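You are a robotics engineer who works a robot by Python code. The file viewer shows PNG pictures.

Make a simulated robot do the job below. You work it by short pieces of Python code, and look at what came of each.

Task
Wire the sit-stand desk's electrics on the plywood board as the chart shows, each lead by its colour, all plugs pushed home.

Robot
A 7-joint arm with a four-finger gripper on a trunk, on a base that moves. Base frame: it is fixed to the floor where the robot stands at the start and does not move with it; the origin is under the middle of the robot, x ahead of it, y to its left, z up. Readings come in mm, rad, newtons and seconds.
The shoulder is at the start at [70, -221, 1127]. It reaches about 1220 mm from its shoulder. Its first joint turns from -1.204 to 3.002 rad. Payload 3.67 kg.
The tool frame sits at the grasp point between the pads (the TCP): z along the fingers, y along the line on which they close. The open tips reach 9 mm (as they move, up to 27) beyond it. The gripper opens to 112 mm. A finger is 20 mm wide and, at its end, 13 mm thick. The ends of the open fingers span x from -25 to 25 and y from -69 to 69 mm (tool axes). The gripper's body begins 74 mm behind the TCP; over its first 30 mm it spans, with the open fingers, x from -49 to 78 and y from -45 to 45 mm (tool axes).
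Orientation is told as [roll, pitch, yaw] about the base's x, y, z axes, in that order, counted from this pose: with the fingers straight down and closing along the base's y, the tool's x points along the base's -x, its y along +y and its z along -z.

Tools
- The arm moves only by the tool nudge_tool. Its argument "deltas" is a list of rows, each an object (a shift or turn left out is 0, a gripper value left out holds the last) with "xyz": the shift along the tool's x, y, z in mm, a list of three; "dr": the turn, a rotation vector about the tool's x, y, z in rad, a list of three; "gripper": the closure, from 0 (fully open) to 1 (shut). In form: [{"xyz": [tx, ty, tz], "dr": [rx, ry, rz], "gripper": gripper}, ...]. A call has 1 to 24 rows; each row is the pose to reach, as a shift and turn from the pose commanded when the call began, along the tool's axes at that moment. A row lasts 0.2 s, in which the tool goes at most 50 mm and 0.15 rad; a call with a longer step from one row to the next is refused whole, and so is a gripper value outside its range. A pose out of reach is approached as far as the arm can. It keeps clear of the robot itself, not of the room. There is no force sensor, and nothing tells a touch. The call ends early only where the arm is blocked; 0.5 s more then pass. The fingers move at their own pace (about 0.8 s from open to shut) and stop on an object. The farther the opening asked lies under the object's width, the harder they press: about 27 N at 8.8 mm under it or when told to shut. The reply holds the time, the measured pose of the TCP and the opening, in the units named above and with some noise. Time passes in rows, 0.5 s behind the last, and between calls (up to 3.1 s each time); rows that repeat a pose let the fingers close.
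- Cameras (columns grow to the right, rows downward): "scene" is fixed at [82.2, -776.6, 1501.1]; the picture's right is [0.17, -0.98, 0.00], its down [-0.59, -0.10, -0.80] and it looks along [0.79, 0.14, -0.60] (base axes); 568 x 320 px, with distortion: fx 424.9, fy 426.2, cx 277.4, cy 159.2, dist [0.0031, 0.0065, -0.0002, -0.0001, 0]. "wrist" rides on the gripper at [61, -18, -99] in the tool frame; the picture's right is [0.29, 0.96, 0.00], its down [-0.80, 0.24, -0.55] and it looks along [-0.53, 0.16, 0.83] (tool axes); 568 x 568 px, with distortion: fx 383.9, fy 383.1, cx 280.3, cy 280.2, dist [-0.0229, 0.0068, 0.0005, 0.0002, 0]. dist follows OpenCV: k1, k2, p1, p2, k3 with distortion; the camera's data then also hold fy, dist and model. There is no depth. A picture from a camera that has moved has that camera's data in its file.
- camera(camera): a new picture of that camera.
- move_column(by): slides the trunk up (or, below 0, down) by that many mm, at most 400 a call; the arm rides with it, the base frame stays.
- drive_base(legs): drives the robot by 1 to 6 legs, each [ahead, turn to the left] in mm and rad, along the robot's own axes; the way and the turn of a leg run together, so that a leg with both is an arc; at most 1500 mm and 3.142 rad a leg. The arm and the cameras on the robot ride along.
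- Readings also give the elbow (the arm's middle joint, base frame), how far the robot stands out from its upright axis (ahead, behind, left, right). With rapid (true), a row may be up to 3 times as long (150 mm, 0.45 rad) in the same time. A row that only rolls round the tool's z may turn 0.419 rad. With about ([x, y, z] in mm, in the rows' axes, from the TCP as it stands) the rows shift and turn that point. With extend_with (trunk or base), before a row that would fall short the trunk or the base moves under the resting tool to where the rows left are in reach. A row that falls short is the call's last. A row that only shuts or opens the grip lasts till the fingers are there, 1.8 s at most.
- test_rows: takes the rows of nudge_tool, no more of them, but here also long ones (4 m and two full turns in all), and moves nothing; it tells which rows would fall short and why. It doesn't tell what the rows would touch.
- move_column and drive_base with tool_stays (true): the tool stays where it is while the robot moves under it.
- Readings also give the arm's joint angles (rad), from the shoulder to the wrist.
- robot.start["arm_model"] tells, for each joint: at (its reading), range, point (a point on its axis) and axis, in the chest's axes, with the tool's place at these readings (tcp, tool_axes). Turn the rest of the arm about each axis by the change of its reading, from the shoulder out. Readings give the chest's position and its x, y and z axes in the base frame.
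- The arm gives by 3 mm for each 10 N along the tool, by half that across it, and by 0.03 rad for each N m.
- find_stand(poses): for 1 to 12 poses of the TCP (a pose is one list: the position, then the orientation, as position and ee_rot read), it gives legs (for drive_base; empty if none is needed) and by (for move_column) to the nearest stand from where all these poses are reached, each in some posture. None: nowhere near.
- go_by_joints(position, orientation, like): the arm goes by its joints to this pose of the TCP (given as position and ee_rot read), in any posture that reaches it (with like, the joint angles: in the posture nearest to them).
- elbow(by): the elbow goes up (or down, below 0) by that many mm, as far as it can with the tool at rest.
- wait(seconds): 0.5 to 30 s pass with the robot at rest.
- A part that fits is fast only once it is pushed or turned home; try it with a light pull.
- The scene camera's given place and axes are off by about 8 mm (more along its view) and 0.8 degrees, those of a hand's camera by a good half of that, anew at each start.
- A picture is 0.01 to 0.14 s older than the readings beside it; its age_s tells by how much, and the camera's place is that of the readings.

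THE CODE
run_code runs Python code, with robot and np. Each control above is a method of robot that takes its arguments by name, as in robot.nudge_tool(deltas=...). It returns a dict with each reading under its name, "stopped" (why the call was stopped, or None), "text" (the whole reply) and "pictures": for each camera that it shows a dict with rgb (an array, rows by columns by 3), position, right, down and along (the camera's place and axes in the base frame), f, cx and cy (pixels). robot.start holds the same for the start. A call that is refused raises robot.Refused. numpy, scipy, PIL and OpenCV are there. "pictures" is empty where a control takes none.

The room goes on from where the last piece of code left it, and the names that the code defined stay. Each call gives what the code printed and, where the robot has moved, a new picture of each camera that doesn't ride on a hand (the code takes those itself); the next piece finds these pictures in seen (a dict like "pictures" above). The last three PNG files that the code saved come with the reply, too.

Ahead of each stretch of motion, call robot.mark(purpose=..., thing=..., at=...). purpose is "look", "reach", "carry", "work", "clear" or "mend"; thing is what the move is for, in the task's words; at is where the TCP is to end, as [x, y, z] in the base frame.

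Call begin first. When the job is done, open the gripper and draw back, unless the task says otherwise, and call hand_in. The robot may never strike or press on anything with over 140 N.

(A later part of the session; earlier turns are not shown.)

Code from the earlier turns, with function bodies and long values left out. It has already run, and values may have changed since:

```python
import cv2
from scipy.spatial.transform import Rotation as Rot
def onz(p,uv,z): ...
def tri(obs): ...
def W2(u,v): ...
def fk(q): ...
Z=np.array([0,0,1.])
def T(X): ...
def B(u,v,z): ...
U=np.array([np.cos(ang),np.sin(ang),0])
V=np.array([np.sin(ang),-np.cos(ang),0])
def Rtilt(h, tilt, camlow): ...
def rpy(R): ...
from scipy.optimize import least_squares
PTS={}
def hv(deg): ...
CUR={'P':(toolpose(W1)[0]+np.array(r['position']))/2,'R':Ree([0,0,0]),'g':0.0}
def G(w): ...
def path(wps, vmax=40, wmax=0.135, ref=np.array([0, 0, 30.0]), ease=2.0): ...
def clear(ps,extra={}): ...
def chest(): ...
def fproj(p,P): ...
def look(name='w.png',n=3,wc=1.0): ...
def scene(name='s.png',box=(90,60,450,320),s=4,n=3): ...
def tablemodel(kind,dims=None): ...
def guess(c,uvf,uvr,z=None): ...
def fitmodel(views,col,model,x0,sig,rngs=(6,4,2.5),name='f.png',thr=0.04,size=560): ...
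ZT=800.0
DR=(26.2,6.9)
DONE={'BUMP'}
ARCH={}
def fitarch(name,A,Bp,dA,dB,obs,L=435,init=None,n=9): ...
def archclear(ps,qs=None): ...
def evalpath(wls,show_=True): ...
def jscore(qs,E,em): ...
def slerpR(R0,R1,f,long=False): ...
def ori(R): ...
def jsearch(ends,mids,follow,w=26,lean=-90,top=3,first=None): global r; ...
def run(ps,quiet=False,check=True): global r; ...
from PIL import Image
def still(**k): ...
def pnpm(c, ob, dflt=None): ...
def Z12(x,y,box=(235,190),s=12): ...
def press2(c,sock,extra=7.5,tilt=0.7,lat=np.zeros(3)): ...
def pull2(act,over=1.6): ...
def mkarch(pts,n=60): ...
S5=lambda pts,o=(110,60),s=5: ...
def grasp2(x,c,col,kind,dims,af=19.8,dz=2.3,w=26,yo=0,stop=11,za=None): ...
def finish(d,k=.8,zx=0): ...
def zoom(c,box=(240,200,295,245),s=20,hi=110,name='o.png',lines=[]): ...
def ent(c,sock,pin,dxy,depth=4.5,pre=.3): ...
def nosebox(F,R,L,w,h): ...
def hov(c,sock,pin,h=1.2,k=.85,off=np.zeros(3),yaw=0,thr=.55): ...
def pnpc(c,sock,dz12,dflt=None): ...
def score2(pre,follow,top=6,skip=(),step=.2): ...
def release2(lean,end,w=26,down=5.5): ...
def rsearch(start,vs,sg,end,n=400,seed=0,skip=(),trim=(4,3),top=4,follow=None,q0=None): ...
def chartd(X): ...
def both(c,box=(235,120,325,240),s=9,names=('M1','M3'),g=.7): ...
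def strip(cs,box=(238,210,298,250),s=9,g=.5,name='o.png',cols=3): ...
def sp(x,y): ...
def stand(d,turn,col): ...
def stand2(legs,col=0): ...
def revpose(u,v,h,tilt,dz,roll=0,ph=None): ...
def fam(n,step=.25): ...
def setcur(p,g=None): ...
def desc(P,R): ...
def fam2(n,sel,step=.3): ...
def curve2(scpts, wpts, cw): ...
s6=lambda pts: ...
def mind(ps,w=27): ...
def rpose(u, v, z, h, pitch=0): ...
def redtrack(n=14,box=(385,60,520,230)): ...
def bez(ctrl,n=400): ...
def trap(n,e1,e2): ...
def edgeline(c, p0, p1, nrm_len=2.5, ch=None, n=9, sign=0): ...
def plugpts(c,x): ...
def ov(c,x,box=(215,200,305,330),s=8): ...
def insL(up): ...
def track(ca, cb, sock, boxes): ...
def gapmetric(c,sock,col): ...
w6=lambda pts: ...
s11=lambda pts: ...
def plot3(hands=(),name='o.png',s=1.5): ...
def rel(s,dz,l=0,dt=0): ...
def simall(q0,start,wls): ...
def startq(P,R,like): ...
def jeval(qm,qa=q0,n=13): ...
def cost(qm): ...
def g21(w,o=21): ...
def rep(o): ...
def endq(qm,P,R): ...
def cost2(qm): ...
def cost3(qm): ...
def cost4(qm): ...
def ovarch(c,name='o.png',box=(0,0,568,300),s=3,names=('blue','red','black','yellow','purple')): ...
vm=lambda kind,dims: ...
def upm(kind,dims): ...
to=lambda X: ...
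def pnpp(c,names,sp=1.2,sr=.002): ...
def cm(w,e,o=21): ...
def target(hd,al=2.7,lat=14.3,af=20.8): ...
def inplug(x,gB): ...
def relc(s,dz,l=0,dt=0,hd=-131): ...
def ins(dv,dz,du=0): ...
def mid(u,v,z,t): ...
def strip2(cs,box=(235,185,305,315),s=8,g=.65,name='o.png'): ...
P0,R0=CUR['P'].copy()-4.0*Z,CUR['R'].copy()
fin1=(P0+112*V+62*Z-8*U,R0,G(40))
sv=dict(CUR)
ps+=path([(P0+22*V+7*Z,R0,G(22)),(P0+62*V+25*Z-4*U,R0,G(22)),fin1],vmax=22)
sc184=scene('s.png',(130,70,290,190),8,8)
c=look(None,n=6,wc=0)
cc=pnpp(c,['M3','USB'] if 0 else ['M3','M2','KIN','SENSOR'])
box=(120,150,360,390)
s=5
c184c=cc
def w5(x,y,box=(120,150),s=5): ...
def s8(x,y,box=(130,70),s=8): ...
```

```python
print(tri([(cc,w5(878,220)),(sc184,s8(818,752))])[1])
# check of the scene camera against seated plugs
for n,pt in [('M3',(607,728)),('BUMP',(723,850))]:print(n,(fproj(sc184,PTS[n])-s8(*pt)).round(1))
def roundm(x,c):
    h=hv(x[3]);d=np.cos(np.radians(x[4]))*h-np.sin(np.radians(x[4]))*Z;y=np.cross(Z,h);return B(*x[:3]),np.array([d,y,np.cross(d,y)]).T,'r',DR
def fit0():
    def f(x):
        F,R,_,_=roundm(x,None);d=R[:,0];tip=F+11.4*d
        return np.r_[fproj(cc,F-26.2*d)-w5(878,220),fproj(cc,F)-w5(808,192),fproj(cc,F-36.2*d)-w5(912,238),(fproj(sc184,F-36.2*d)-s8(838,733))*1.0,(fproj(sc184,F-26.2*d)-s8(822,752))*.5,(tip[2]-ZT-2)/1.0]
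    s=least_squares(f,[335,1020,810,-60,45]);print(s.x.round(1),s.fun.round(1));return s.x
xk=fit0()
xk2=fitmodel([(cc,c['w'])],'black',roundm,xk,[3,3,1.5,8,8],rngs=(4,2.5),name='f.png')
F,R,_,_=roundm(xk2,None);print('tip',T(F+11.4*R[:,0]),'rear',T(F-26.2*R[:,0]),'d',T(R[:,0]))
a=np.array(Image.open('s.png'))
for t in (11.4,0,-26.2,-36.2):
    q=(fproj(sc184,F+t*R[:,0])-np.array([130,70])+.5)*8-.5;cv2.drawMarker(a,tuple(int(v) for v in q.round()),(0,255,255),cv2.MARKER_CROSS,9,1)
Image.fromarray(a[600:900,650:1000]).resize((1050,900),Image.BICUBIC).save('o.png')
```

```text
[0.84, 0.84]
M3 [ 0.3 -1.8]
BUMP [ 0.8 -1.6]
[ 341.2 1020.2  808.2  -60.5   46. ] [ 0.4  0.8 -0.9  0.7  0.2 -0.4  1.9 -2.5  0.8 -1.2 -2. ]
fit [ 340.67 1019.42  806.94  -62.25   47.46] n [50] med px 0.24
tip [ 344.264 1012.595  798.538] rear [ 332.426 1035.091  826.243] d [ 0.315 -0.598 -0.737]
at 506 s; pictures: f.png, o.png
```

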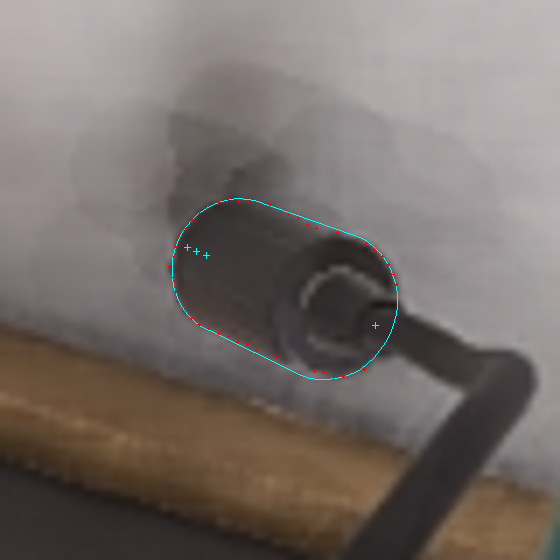

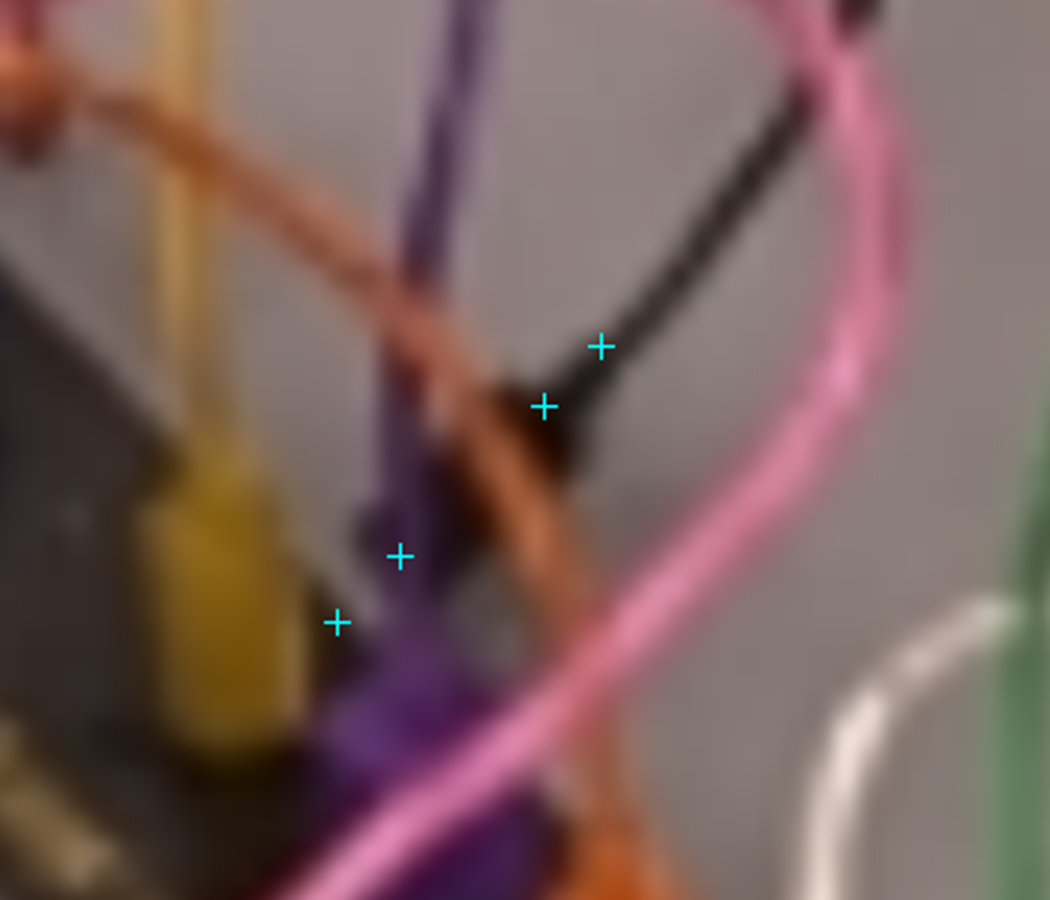

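```python
xk=xk2.copy();xk[:3]+=[-.4,1.6,2.2];xk[4]=46
F,R,_,_=roundm(xk,None);dK=R[:,0];print('tip',T(F+11.4*dK))
A=PTS['POWER']+36*Z;Bp=F-36.2*dK
ps_s=[s8(*p) for p in [(148,610),(152,565),(195,505),(265,440),(310,395),(350,358),(430,331),(560,330),(740,312),(790,295),(830,283),(868,318),(910,385),(950,445),(958,520),(935,610),(870,700)]]
ps_w=[w5(*p) for p in [(950,250),(985,265),(1003,275),(960,345),(860,465),(760,535),(600,635),(450,725),(360,772)]]
ARCH['black_old']=ARCH['black'].copy();blk_old=ARCH.pop('black_old')
init=[B(*p) for p in [(455,880,925),(450,930,945),(430,990,945),(395,1050,940),(355,1080,915),(325,1085,875)]]
C=fitarch('black',A,Bp,Z,-dK,[(sc184,ps_s),(cc,ps_w)],L=435,init=init,n=10)
pb_s=[s8(*p) for p in [(25,440),(25,350),(60,250),(130,165),(240,132),(360,143),(460,185),(515,250),(525,330),(545,410),(565,510),(595,600)]]
pb_w=[w5(*p) for p in [(505,800),(470,870),(400,918),(300,930)]]+[W2(60,612),W2(110,628)]
Cb=fitarch('blue',PTS['CORNER']+36*Z,PTS['M3']+36*Z,Z,Z,[(sc184,pb_s),(cc,pb_w)],L=440,init=[B(*p) for p in [(550,870,960),(540,930,1000),(500,990,990),(440,1000,950),(385,975,920)]],n=9)
ovarch(cc,box=(0,0,568,450),s=2)
a=np.array(Image.open('s.png'))
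for n in ('black','blue','red','yellow','purple'):
    for q in (fproj(sc184,ARCH[n])-np.array([130,70])+.5)*8-.5: cv2.circle(a,tuple(int(v) for v in q.round()),2,(0,255,0),-1)
Image.fromarray(a).save('o2.png')
plot3([(cc['Pt'],cc['Rt'],G(40))],'o3.png',1.2)
archclear([(cc['Pt'],cc['Rt'],G(40))])
```

```text
tip [ 343.962 1014.007  800.938]
black [[444.0, 849.0, 882.0], [440.0, 863.0, 916.0], [435.0, 894.0, 941.0], [432.0, 929.0, 957.0], [424.0, 967.0, 960.0], [413.0, 1005.0, 960.0], [400.0, 1042.0, 961.0], [378.0, 1073.0, 955.0], [352.0, 1090.0, 935.0], [333.0, 1088.0, 902.0], [324.0, 1070.0, 868.0], [327.0, 1046.0, 839.0]] cost 48.6
blue [[549.0, 849.0, 893.0], [554.0, 858.0, 930.0], [563.0, 883.0, 958.0], [572.0, 918.0, 974.0], [569.0, 956.0, 977.0], [552.0, 990.0, 969.0], [523.0, 1010.0, 955.0], [487.0, 1011.0, 940.0], [450.0, 1000.0, 932.0], [414.0, 985.0, 929.0], [379.0, 973.0, 917.0], [359.0, 969.0, 888.0]] cost 53.4
arches {'black': (-9, 0, 'fingers')}
at 506 s; pictures: o.png, o2.png, o3.png
```

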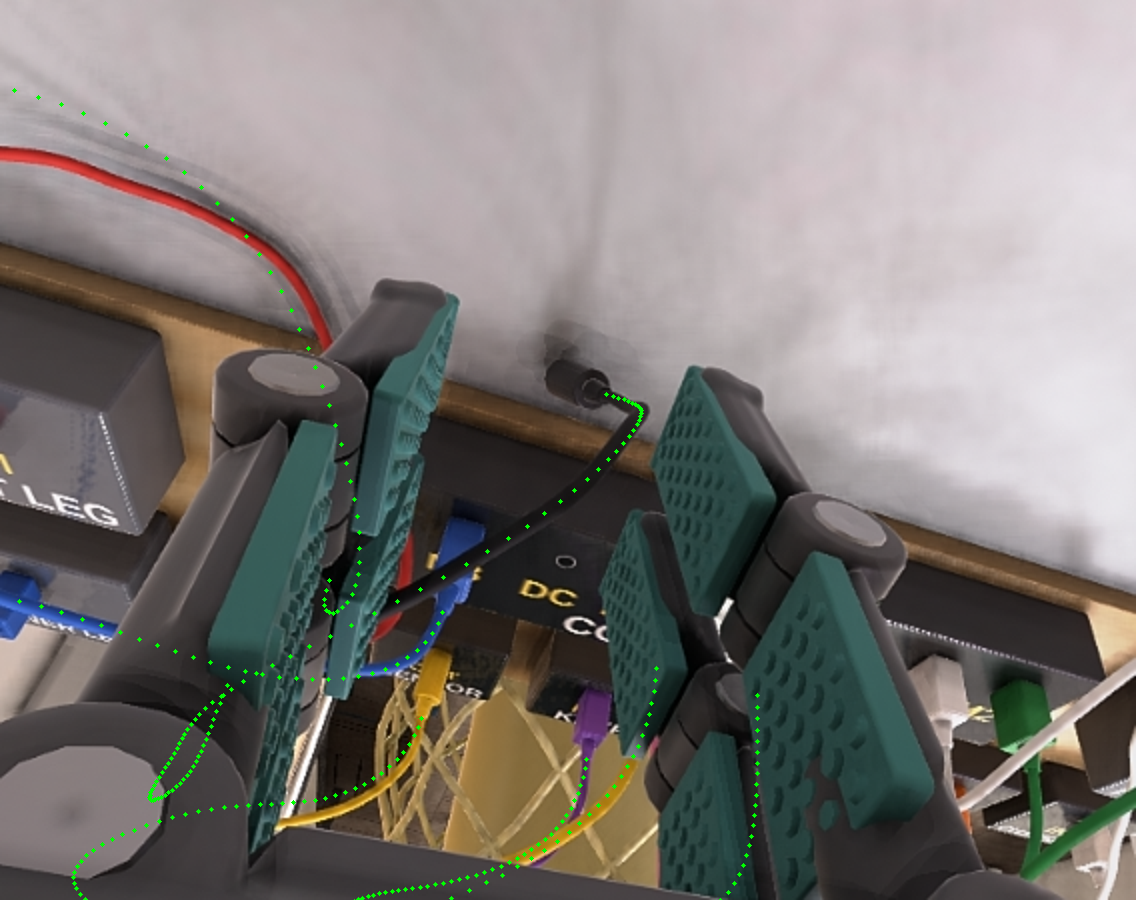

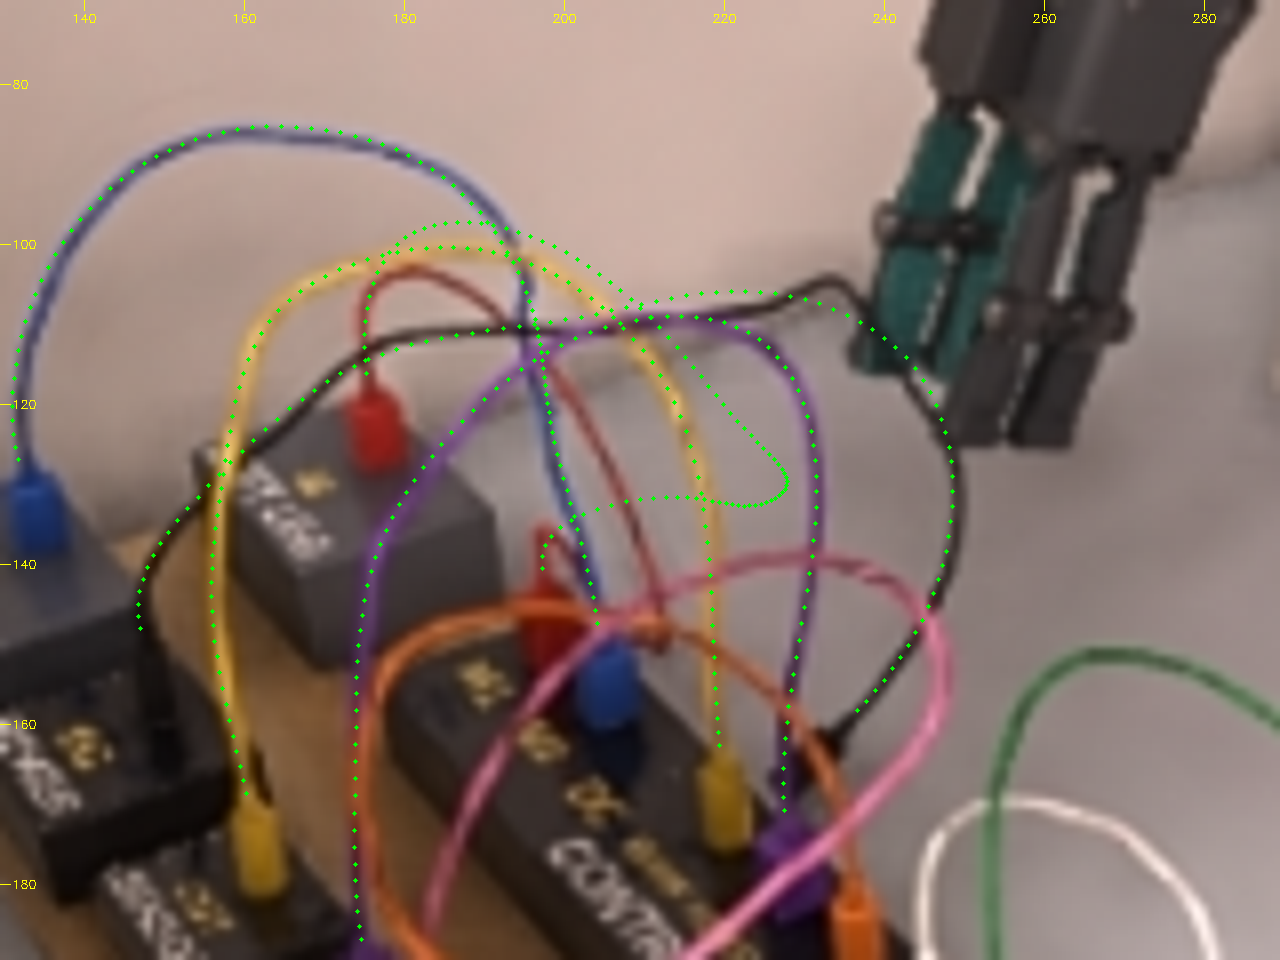

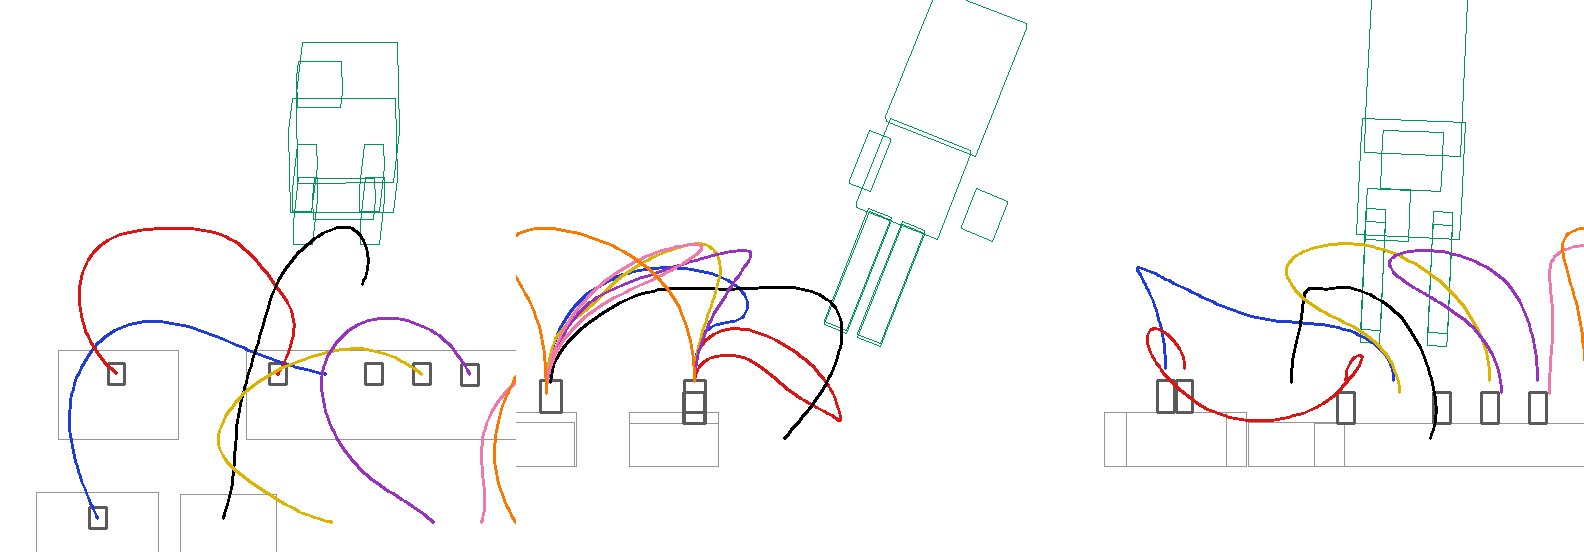

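```python
pr_s=[s8(*p) for p in [(543,560),(548,530),(575,550),(610,600),(650,640),(660,600),(630,510),(590,420),(520,335),(460,285),(410,268),(370,300),(365,370)]]
pr_w=[W2(0,155),W2(60,160),W2(130,188),W2(210,220),W2(280,262),W2(325,335),w5(420,620),w5(405,740),w5(360,825)]
Cr=fitarch('red',PTS['M1']+36*Z,PTS['LLEG']+36*Z,Z,Z,[(sc184,pr_s),(cc,pr_w)],L=420,init=[B(*p) for p in [(392,995,900),(395,1030,840),(440,1050,820),(510,1060,850),(560,1030,900),(555,990,935)]],n=10)
GT=np.array([-16.,0,18.])
def gp(Gw,hd,tilt): 
    R=Rtilt(hv(hd),tilt,False);return Gw-R@GT,R
Gw=F-17*dK;print(T(Gw))
def armclear(q):
    c_,Rb=chest();pj=fk(q)[2];a=c_+Rb@pj[3];b=c_+Rb@pj[5];Y=T(a+np.linspace(0,1,12)[:,None]*(b-a))
    tt=np.clip(((Y[:,1]-1298)*110+(Y[:,2]-ZT)*278)/(110**2+278**2),0,1)
    return round(np.sqrt((Y[:,1]-1298-110*tt)**2+(Y[:,2]-ZT-278*tt)**2+np.maximum(0,np.maximum(44-Y[:,0],Y[:,0]-470))**2).min()-55),T(b).round()
for nm,p in [('grasp',gp(Gw,-62,72)),('grasp',gp(Gw,-55,76)),('grasp',gp(Gw,-45,76)),('pivot',gp(B(319,997,855),-90,76)),('pivot',gp(B(319,997,855),-75,80)),('ins55',gp(PTS['DC']+17*Z,-90,55)),('ins62',gp(PTS['DC']+17*Z,-90,62)),('ins70',gp(PTS['DC']+17*Z,-90,70)),('ins70',gp(PTS['DC']+17*Z,-80,70))]:
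    print('---',nm,desc(*p));ps=[(p[0],p[1],G(20 if nm=='grasp' else 13))];clear(ps)
    for like in ([1.6,-.1,.5,1.1,-.3,-1.8,.9],[1.6,.3,1.0,1.1,-.3,-1.8,1.2]):
        q,e=startq(*p,like);print('  ',q.round(2),round(e,4),armclear(q),'elb',T(chest()[0]+chest()[1]@fk(q)[2][3]).round())
    archclear(ps,[q])
```

```text
red [[399.0, 969.0, 884.0], [381.0, 985.0, 906.0], [372.0, 1013.0, 898.0], [394.0, 1031.0, 868.0], [419.0, 1034.0, 833.0], [449.0, 1034.0, 809.0], [488.0, 1042.0, 806.0], [520.0, 1049.0, 825.0], [541.0, 1047.0, 858.0], [550.0, 1029.0, 894.0], [544.0, 995.0, 912.0], [533.0, 969.0, 897.0]] cost 190.5
[ 334.776 1031.466  821.367]
--- grasp ([346.0, 1010.0, 817.0], -62, 72)
rows 1 clear {'table': (10.0, 0), 'board': (17.2, 0), 'ctl': (19.1, 0), 'pDC': (26.0, 0)}
   [ 1.49  0.35  0.71  1.2   0.07 -1.37  0.75] 0.0 (51, array([ 230., 1228.,  911.])) elb [ -34. 1029. 1260.]
   [ 1.34  0.47  1.07  1.2  -0.25 -1.39  0.95] 0.0 (51, array([ 230., 1228.,  911.])) elb [ -91. 1012. 1197.]
arches {'green': (30, 0, 'forearm'), 'black': (-25, 0, 'fingers'), 'red': (24, 0, 'fingers')}
--- grasp ([349.0, 1011.0, 819.0], -55, 76)
rows 1 clear {'table': (10.5, 0), 'board': (14.5, 0), 'ctl': (20.5, 0), 'pDC': (27.0, 0)}
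   [ 1.47  0.4   0.74  1.23  0.15 -1.33  0.75] 0.0 (54, array([ 204., 1219.,  895.])) elb [ -61. 1026. 1248.]
   [ 1.3   0.51  1.1   1.23 -0.18 -1.33  0.96] 0.0 (54, array([ 204., 1219.,  895.])) elb [-116. 1005. 1184.]
arches {'green': (15, 0, 'forearm'), 'black': (-24, 0, 'fingers'), 'red': (25, 0, 'fingers')}
--- grasp ([352.0, 1014.0, 819.0], -45, 76)
rows 1 clear {'table': (10.5, 0), 'board': (11.9, 0), 'ctl': (18.8, 0), 'pDC': (26.2, 0)}
   [ 1.47  0.48  0.77  1.34  0.21 -1.16  0.75] 0.0001 (77, array([ 173., 1193.,  895.])) elb [-102. 1022. 1251.]
   [ 1.29  0.59  1.12  1.34 -0.13 -1.15  0.98] 0.0001 (77, array([ 173., 1193.,  895.])) elb [-157.  995. 1184.]
arches {'green': (6, 0, 'forearm'), 'black': (-24, 0, 'fingers'), 'red': (27, 0, 'fingers')}
--- pivot ([319.0, 972.0, 852.0], -90, 76)
rows 1 clear {'board': (32.1, 0), 'ctl': (2.4, 0), 'pBUMP': (14.8, 0), 'pDC': (5.2, 0)}
   [ 1.52  0.19  0.67  1.12 -0.11 -1.73  0.63] 0.0 (60, array([ 319., 1226.,  929.])) elb [  45. 1025. 1270.]
   [ 1.37  0.32  1.03  1.12 -0.39 -1.78  0.84] 0.0 (60, array([ 319., 1226.,  929.])) elb [ -15. 1019. 1207.]
arches {'yellow': (16, 0, 'fingers'), 'black': (-13, 0, 'body'), 'blue': (17, 0, 'fingers'), 'red': (26, 0, 'fingers')}
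--- pivot ([325.0, 973.0, 854.0], -75, 80)
rows 1 clear {'table': (38.8, 0), 'board': (32.6, 0), 'ctl': (-1.2, 0), 'pBUMP': (17.5, 0), 'pDC': (5.6, 0)}
   [ 1.5   0.3   0.7   1.19  0.03 -1.61  0.7 ] 0.0001 (57, array([ 259., 1222.,  912.])) elb [ -10. 1029. 1262.]
   [ 1.34  0.43  1.07  1.19 -0.25 -1.63  0.91] 0.0 (57, array([ 259., 1222.,  912.])) elb [ -70. 1014. 1196.]
arches {'yellow': (19, 0, 'fingers'), 'green': (32, 0, 'forearm'), 'black': (-4, 0, 'fingers'), 'blue': (23, 0, 'fingers'), 'red': (27, 0, 'fingers')}
--- ins55 ([319.0, 946.0, 853.0], -90, 55)
rows 1 clear {'ctl': (4.9, 0), 'pBUMP': (13.4, 0), 'pDC': (-0.5, 0)}
   [ 1.72  0.24  0.62  1.47 -0.26 -1.29  0.7 ] 0.0 (156, array([ 319., 1156., 1015.])) elb [  23. 1029. 1373.]
   [ 1.54  0.4   0.96  1.47 -0.58 -1.39  0.94] 0.0 (156, array([ 319., 1156., 1015.])) elb [ -55. 1031. 1292.]
arches {'yellow': (6, 0, 'fingers'), 'purple': (-4, 0, 'camera'), 'black': (-8, 0, 'body'), 'blue': (14, 0, 'fingers'), 'red': (26, 0, 'fingers')}
--- ins62 ([319.0, 945.0, 856.0], -90, 62)
rows 1 clear {'ctl': (5.2, 0), 'pBUMP': (13.4, 0), 'pDC': (-0.5, 0)}
   [ 1.67  0.23  0.64  1.39 -0.21 -1.41  0.68] 0.0001 (132, array([ 319., 1173.,  991.])) elb [  25. 1030. 1345.]
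   [ 1.49  0.39  0.99  1.39 -0.51 -1.5   0.9 ] 0.0 (132, array([ 319., 1173.,  991.])) elb [ -48. 1029. 1268.]
arches {'yellow': (8, 0, 'fingers'), 'purple': (6, 0, 'camera'), 'black': (-16, 0, 'body'), 'blue': (14, 0, 'fingers'), 'red': (26, 0, 'fingers')}
--- ins70 ([319.0, 944.0, 859.0], -90, 70)
rows 1 clear {'ctl': (5.9, 0), 'pBUMP': (13.4, 0), 'pDC': (-0.5, 0)}
   [ 1.6   0.22  0.66  1.3  -0.15 -1.56  0.66] 0.0 (106, array([ 319., 1188.,  962.])) elb [  30. 1030. 1312.]
   [ 1.44  0.37  1.01  1.3  -0.44 -1.62  0.88] 0.0 (106, array([ 319., 1188.,  962.])) elb [ -39. 1026. 1240.]
arches {'yellow': (9, 0, 'fingers'), 'purple': (20, 0, 'camera'), 'black': (-23, 0, 'body'), 'blue': (14, 0, 'fingers'), 'red': (26, 0, 'fingers')}
--- ins70 ([323.0, 944.0, 859.0], -80, 70)
rows 1 clear {'ctl': (5.9, 0), 'pBUMP': (11.4, 0), 'pDC': (-1.5, 0)}
   [ 1.61  0.3   0.67  1.36 -0.08 -1.44  0.71] 0.0 (110, array([ 281., 1185.,  962.])) elb [  -8. 1033. 1315.]
   [ 1.43  0.44  1.02  1.36 -0.38 -1.49  0.94] 0.0 (110, array([ 281., 1185.,  962.])) elb [ -77. 1023. 1241.]
arches {'yellow': (8, 0, 'fingers'), 'purple': (19, 0, 'camera'), 'black': (-10, 0, 'body'), 'blue': (13, 0, 'fingers'), 'red': (31, 0, 'fingers')}
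at 506 s; pictures: none, as the robot has not moved
```

```python
def zr(u,v,z,hd,tilt,roll,w=40):
    R=Rtilt(hv(hd),tilt,False)@Rot.from_euler('z',roll,degrees=True).as_matrix();return B(u,v,z)-R@np.array([0,0,27.]),R,G(w)
print('now tip',T(CUR['P']+CUR['R']@np.array([0,0,27.])).round(), np.degrees(Rot.from_matrix(zr(0,0,0,-90,21,180)[1].T@CUR['R']).magnitude()))
def relk(s,dz,l=0,dt=0,hd=-62,tilt=72,w=30):
    h=hv(hd);P,R=gp(Gw-s*h+dz*Z+l*np.cross(Z,h),hd,tilt+dt);return P,R,G(w)
for sg in (1,-1):
    W=[zr(345,1132,932,-88,23,sg*170),zr(325,1145,935,-80,32,sg*120),zr(305,1142,920,-70,44,sg*60),zr(295,1125,890,-62,56,sg*12),relk(88,24,3,-7,w=34)]
    ps,qs=evalpath([W]);print([armclear(q)[0] for q in qs[::2]])
    if np.abs(qs[-1,6])<2: Wok=W;psok=ps
plot3([psok[i] for i in (5,12,19,len(psok)-1)],'o.png',1.2)
```

```text
now tip [ 352. 1098.  922.] 2.5859224468171624
rows 24 clear {'table': (33.4, 23), 'chart': (16.6, 23)}
arches {'pink': (27, 22, 'forearm'), 'white': (-17, 22, 'forearm'), 'green': (13, 15, 'forearm'), 'black': (-4, 0, 'fingers')}
margins [1.2  0.66 0.   0.56 1.26 0.   0.  ] j6min 1.15 dq 0.54 err 1.559 elbow u -173.0 -32.0 zmin 959.0 end [ 0.6   0.52  2.57  1.95 -1.28 -1.76 -3.  ]
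[167, 134, 117, 102, 81, 94, 149, 167, 189, 213, 237, 268]
rows 30 clear {'table': (33.4, 29), 'chart': (16.6, 29)}
arches {'black': (-6, 0, 'fingers')}
margins [1.17 0.64 1.67 1.05 2.   0.55 0.92] j6min 1.13 dq 0.10 err 0.000 elbow u -35.0 14.0 zmin 1324.0 end [ 1.63  0.24  0.4   1.11  0.28 -1.46  0.6 ]
[170, 140, 124, 110, 100, 91, 78, 66, 57, 50, 40, 29, 22, 21, 9]
at 506 s; pictures: o.png
```

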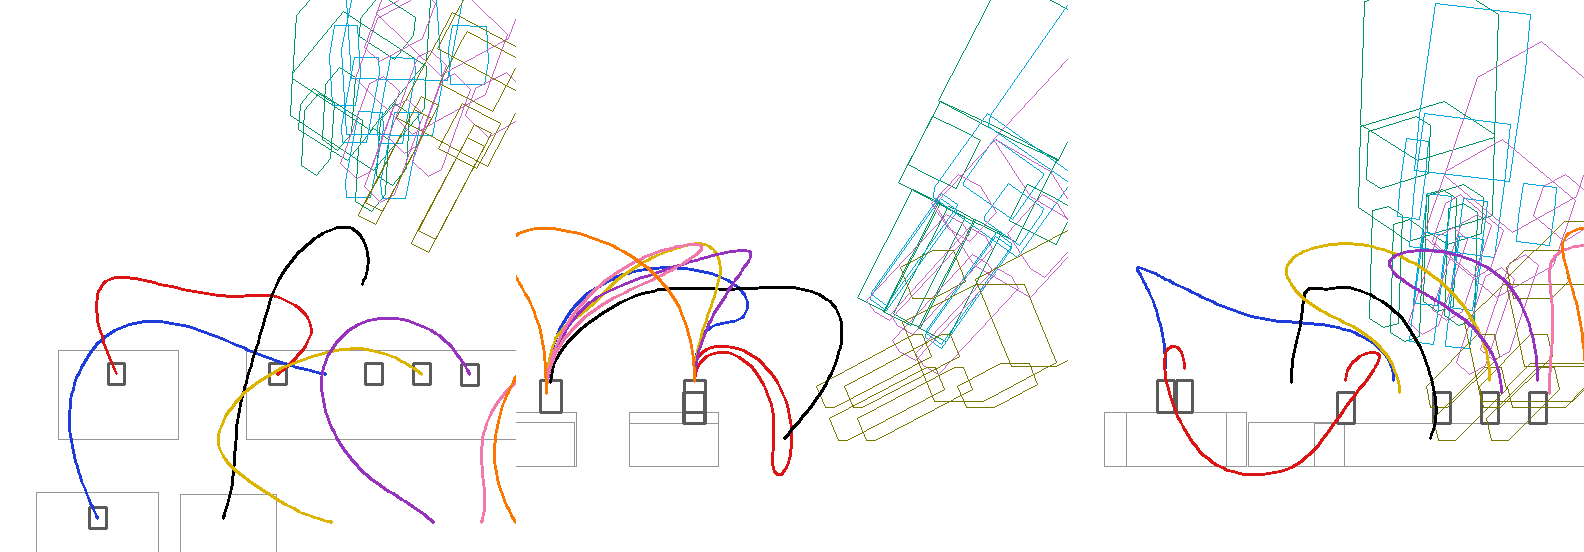

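```python
sg=-1
W=[zr(346,1128,926,-89,22,sg*174),zr(325,1145,932,-80,31,sg*120),zr(305,1140,915,-70,42,sg*60),zr(297,1120,885,-62,51,sg*10),relk(80,26,3,-16,w=34)]
ps,qs=evalpath([W[:1],W[1:]]);print([armclear(q)[0] for q in qs[::2]])
robot.mark(purpose='mend',thing='black plug that came out of CONTROL DC',at=[float(x) for x in gp(Gw,-62,72)[0]])
run(path(W[:1],vmax=20))
still();c=look(wc=0);c185=c
sc185=scene('s.png',(130,70,290,190),8,6)
```

```text
rows 31 clear {'table': (34.9, 30)}
arches {'black': (-6, 0, 'fingers')}
margins [1.17 0.63 1.68 1.06 2.   0.72 0.92] j6min 1.13 dq 0.11 err 0.000 elbow u -34.0 20.0 zmin 1369.0 end [ 1.72  0.22  0.36  1.24  0.23 -1.27  0.61]
[170, 148, 140, 125, 112, 102, 92, 80, 70, 62, 57, 48, 41, 39, 39, 44]
t 507.0 n 4 uvz [ 348.2 1137.3  949.7] err [ 2.4 -0.8 -1.3] [ 0. -1. -2.] w 39.7 q [ 1.77  0.33  0.87  1.38 -0.83 -1.18 -2.03] elb [ -16. 1024. 1403.] 
still 4 1.9
at 507 s; pictures: scene, w.png, s.png
```

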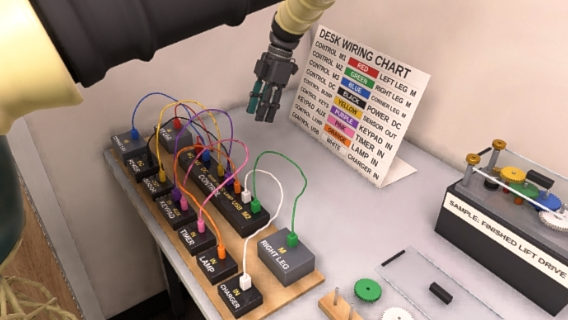

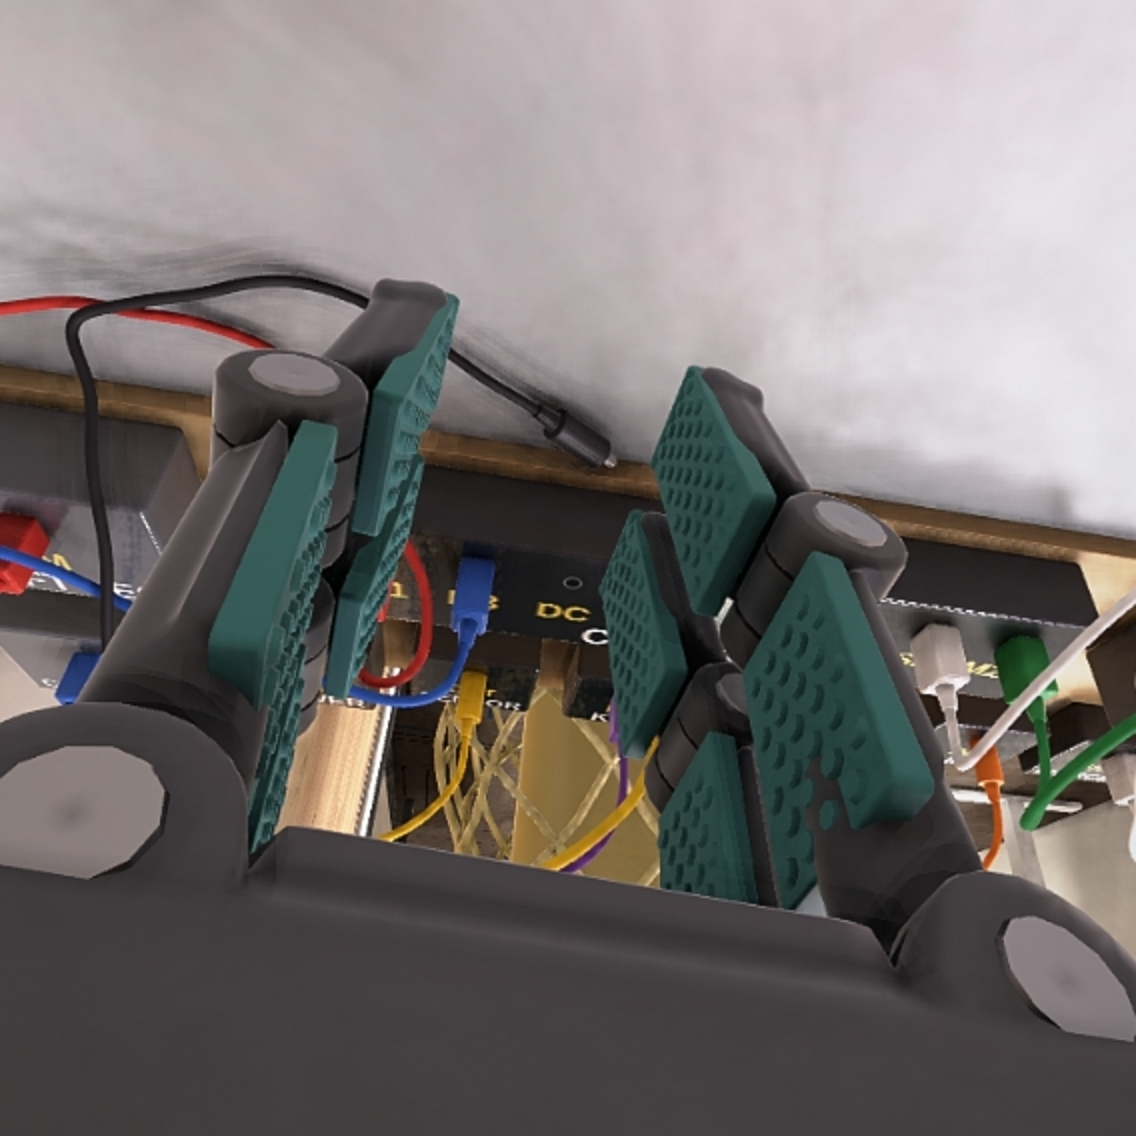

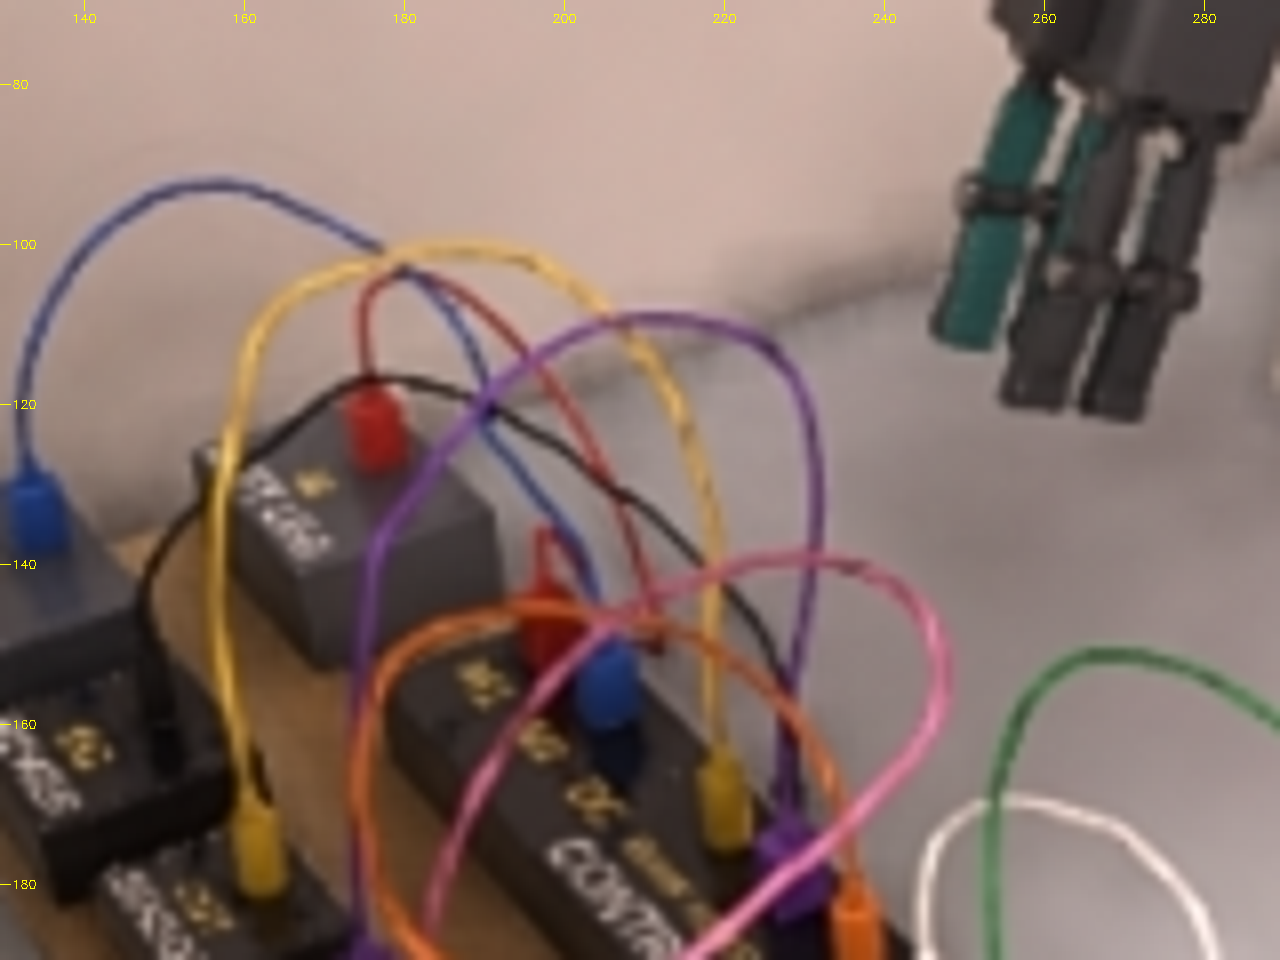

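```python
still();c=look(None,n=6,wc=0);c185=c
cc=pnpp(c,['M3','M2','LLEG','SENSOR']);c185c=cc
x0=guess(cc,(602,455),(556,422),z=807);print(np.round(x0,1))
xk=fitmodel([(cc,c['w'])],'black',tablemodel('r',DR),x0,[3,3,.05,8],rngs=(4,2.5),name='f.png')
box=(225,170,335,260);s=10
Image.fromarray((255*(c['rgb']/255.)**.6).astype('uint8')).crop(box).resize(((box[2]-box[0])*s,(box[3]-box[1])*s),Image.BICUBIC).save('o.png')
for p in [(530,408),(490,378),(452,348),(365,300),(300,281),(230,287),(150,300),(90,313),(72,335)]:print(p,T(onz(cc,W2(*p),805)).round())
```

```text
still 0 8.0
pnpp vs readings [-1.17  0.43 -0.04] [-0.3  1.   3.6] vs cmd [ 1.55  0.06 -0.6 ] {'M3': (61, 0.24), 'M2': (53, 0.24), 'LLEG': (42, 0.23), 'SENSOR': (41, 0.24)}
[ 314.9 1003.6  807.  -145.5]
fit [ 315.75 1003.47  807.   -146.58] n [52] med px 0.47
(530, 408) [ 347. 1022.  805.]
(490, 378) [ 364. 1034.  805.]
(452, 348) [ 378. 1045.  805.]
(365, 300) [ 408. 1060.  805.]
(300, 281) [ 430. 1063.  805.]
(230, 287) [ 454. 1056.  805.]
(150, 300) [ 484. 1045.  805.]
(90, 313) [ 508. 1034.  805.]
(72, 335) [ 518. 1022.  805.]
at 507 s; pictures: f.png, o.png
```

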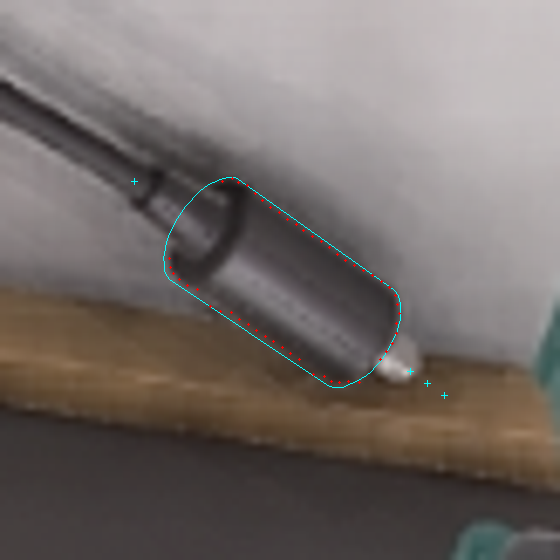

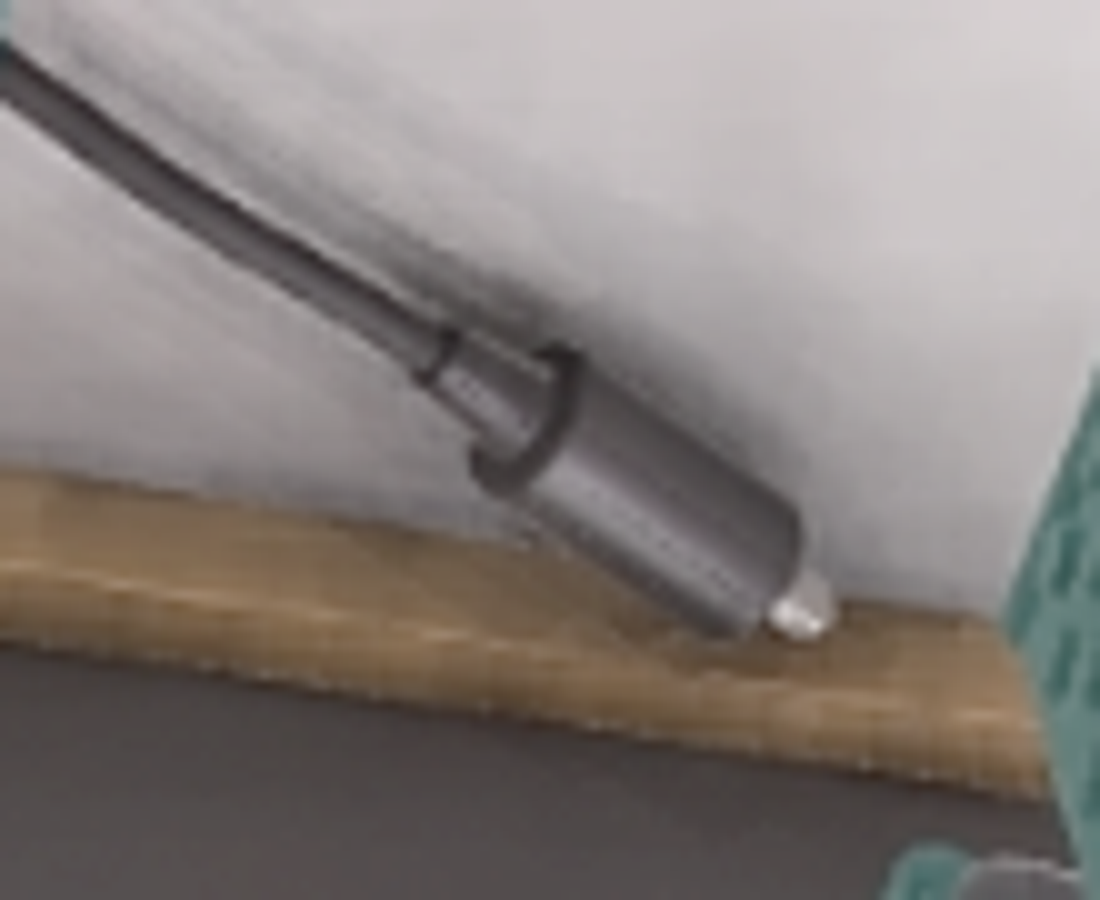

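```python
Fk=B(*xk[:3]);dK=hv(xk[3])
pr_s=[s8(*p) for p in [(543,560),(548,530),(575,550),(610,600),(650,640),(660,600),(630,510),(590,420),(520,335),(460,285),(410,268),(370,300),(365,370)]]
pr_w5=[W2(0,308),W2(70,301),W2(150,316),W2(220,328),W2(265,345),W2(412,552),W2(427,600),W2(424,650),W2(400,680),W2(370,678)]
Cr=fitarch('red',PTS['M1']+36*Z,PTS['LLEG']+36*Z,Z,Z,[(sc185,pr_s),(cc,pr_w5),(c184c,pr_w)],L=440,init=[B(*p) for p in [(385,990,905),(375,1025,870),(420,1035,815),(470,1045,805),(540,1055,830),(560,1030,900),(550,990,935)]],n=11)
pk_s=[s8(*p) for p in [(148,610),(152,565),(195,505),(265,450),(330,398),(390,378),(480,402),(560,445),(620,490),(700,560),(760,630),(785,680)]]
pk_w=[W2(*p) for p in [(530,408),(490,378),(452,348),(365,300),(300,281),(230,287),(150,300),(90,313),(72,335),(88,400),(95,480),(107,570),(108,640)]]
C=fitarch('black',PTS['POWER']+36*Z,Fk-36.2*dK,Z,-dK,[(sc185,pk_s),(cc,pk_w)],L=435,init=[B(*p) for p in [(450,880,925),(465,930,935),(470,990,910),(480,1050,865),(440,1075,825),(390,1055,808)]],n=10)
pb_s=[s8(*p) for p in [(25,440),(25,350),(60,270),(130,208),(215,184),(310,210),(400,260),(460,320),(487,420),(530,480),(570,540),(595,600)]]
pb_w=[W2(0,552),W2(60,578),W2(120,603),W2(345,695),W2(400,702),W2(445,688),W2(463,655)]
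Cb=fitarch('blue',PTS['CORNER']+36*Z,PTS['M3']+36*Z,Z,Z,[(sc185,pb_s),(cc,pb_w)],L=440,init=[B(*p) for p in [(555,870,950),(570,930,970),(530,1010,940),(460,1000,910),(390,975,915)]],n=9)
ovarch(cc,box=(0,50,400,450),s=3)
plot3([],'o3.png',1.2)
```

```text
red [[399.0, 969.0, 884.0], [382.0, 985.0, 909.0], [372.0, 1014.0, 900.0], [388.0, 1034.0, 869.0], [415.0, 1037.0, 839.0], [444.0, 1034.0, 811.0], [481.0, 1038.0, 803.0], [519.0, 1049.0, 822.0], [540.0, 1047.0, 855.0], [549.0, 1029.0, 892.0], [545.0, 997.0, 913.0], [534.0, 969.0, 898.0]] cost 191.0
black [[444.0, 849.0, 882.0], [450.0, 869.0, 910.0], [466.0, 908.0, 921.0], [481.0, 946.0, 917.0], [482.0, 981.0, 899.0], [485.0, 1012.0, 871.0], [497.0, 1039.0, 841.0], [487.0, 1055.0, 820.0], [453.0, 1061.0, 809.0], [417.0, 1059.0, 802.0], [383.0, 1047.0, 803.0], [350.0, 1026.0, 807.0]] cost 133.1
blue [[549.0, 849.0, 893.0], [557.0, 862.0, 928.0], [573.0, 893.0, 949.0], [584.0, 931.0, 953.0], [584.0, 968.0, 939.0], [567.0, 997.0, 914.0], [537.0, 1007.0, 895.0], [499.0, 1000.0, 892.0], [461.0, 987.0, 900.0], [424.0, 977.0, 911.0], [384.0, 971.0, 910.0], [359.0, 969.0, 888.0]] cost 84.0
at 507 s; pictures: o.png, o3.png
```

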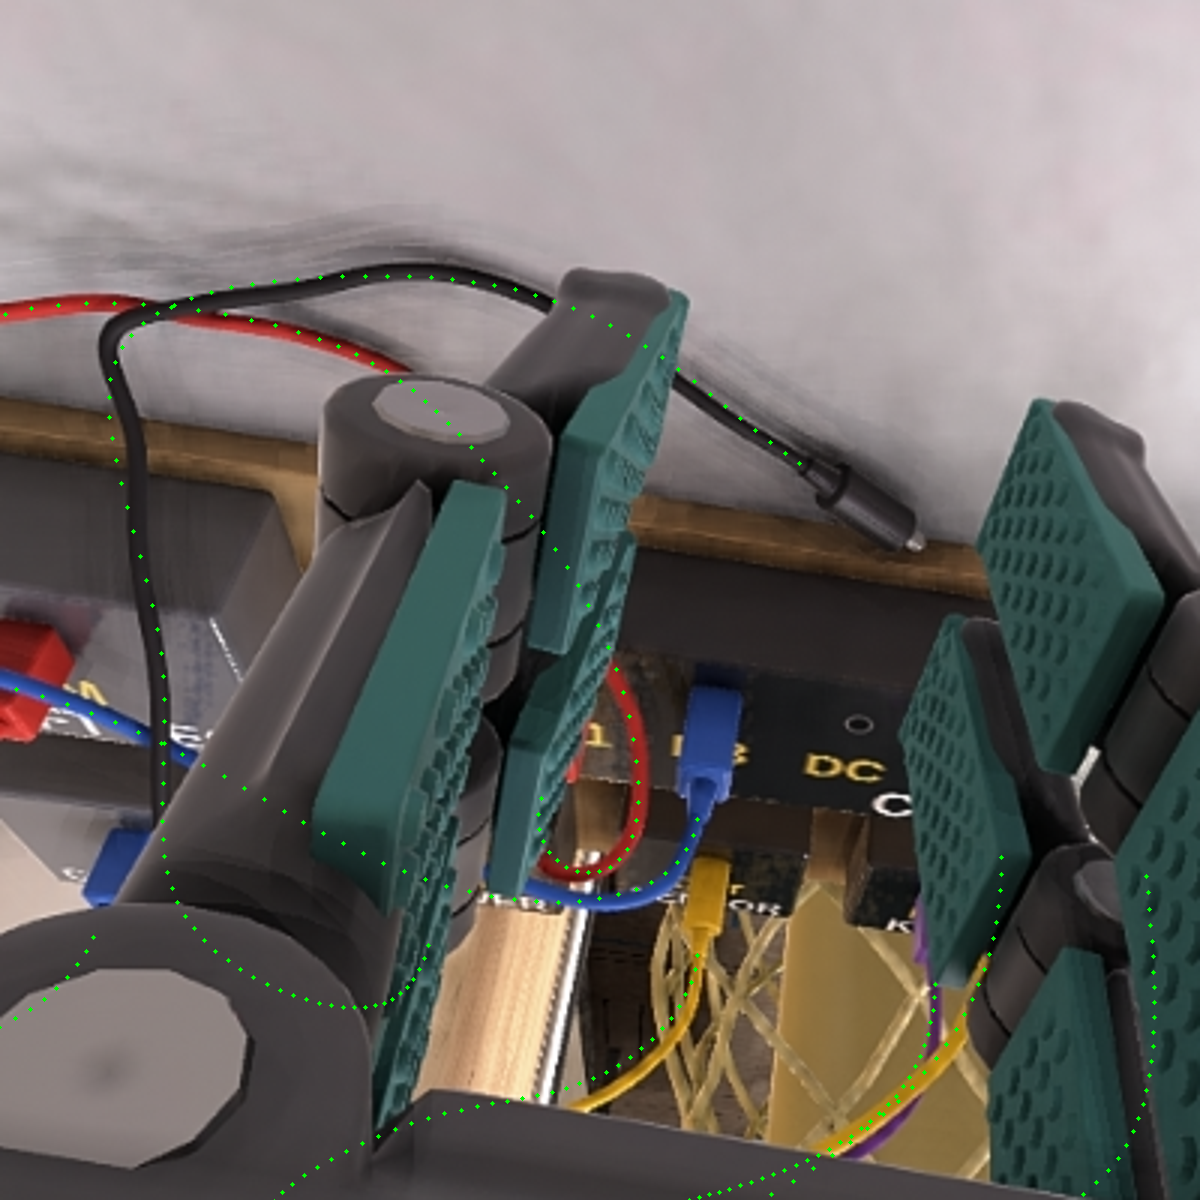

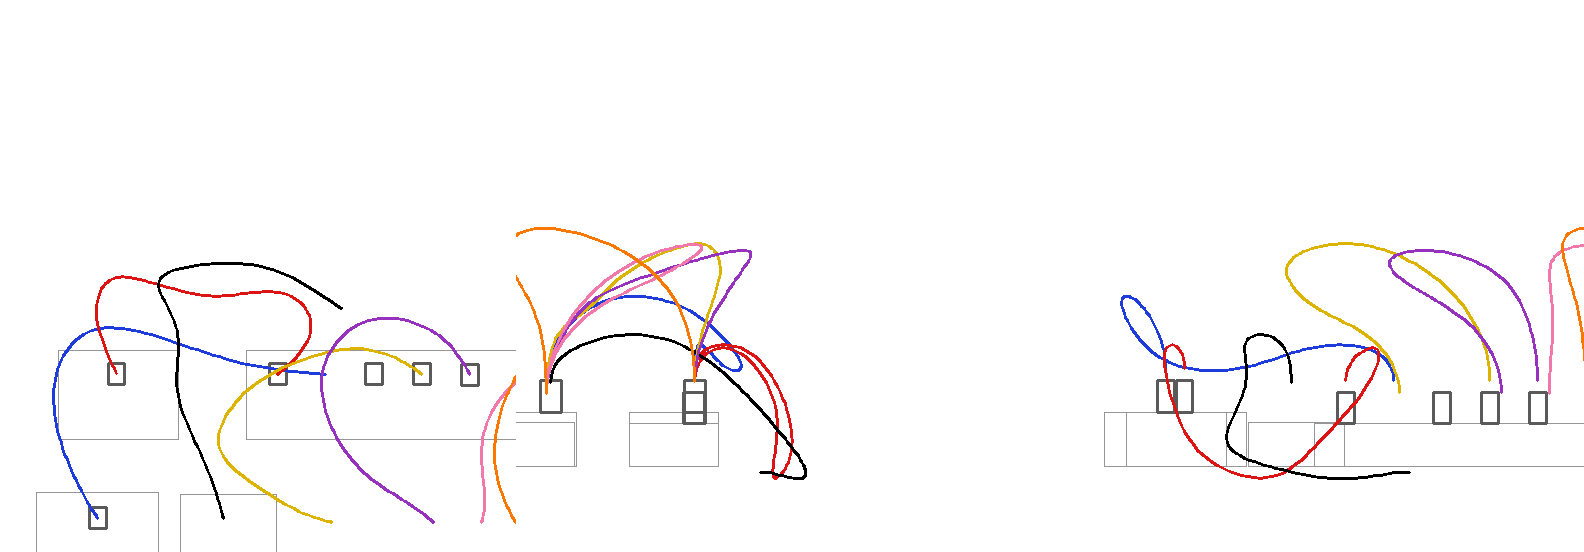

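```python
def zz(c,box,s,g=.7):return np.array(Image.fromarray((255*(c['rgb']/255.)**g).astype('uint8')).crop(box).resize(((box[2]-box[0])*s,(box[3]-box[1])*s),Image.BICUBIC))
Image.fromarray(np.hstack([zz(cc,(25,275,80,330),10),zz(cc,(25,130,80,185),10),zz(sc185,(175,105,205,135),18)[:550,:540] if 0 else np.array(Image.fromarray(zz(sc185,(175,105,205,135),18)).resize((550,550)))])).save('o.png')
```

```text
at 507 s; pictures: o.png
```

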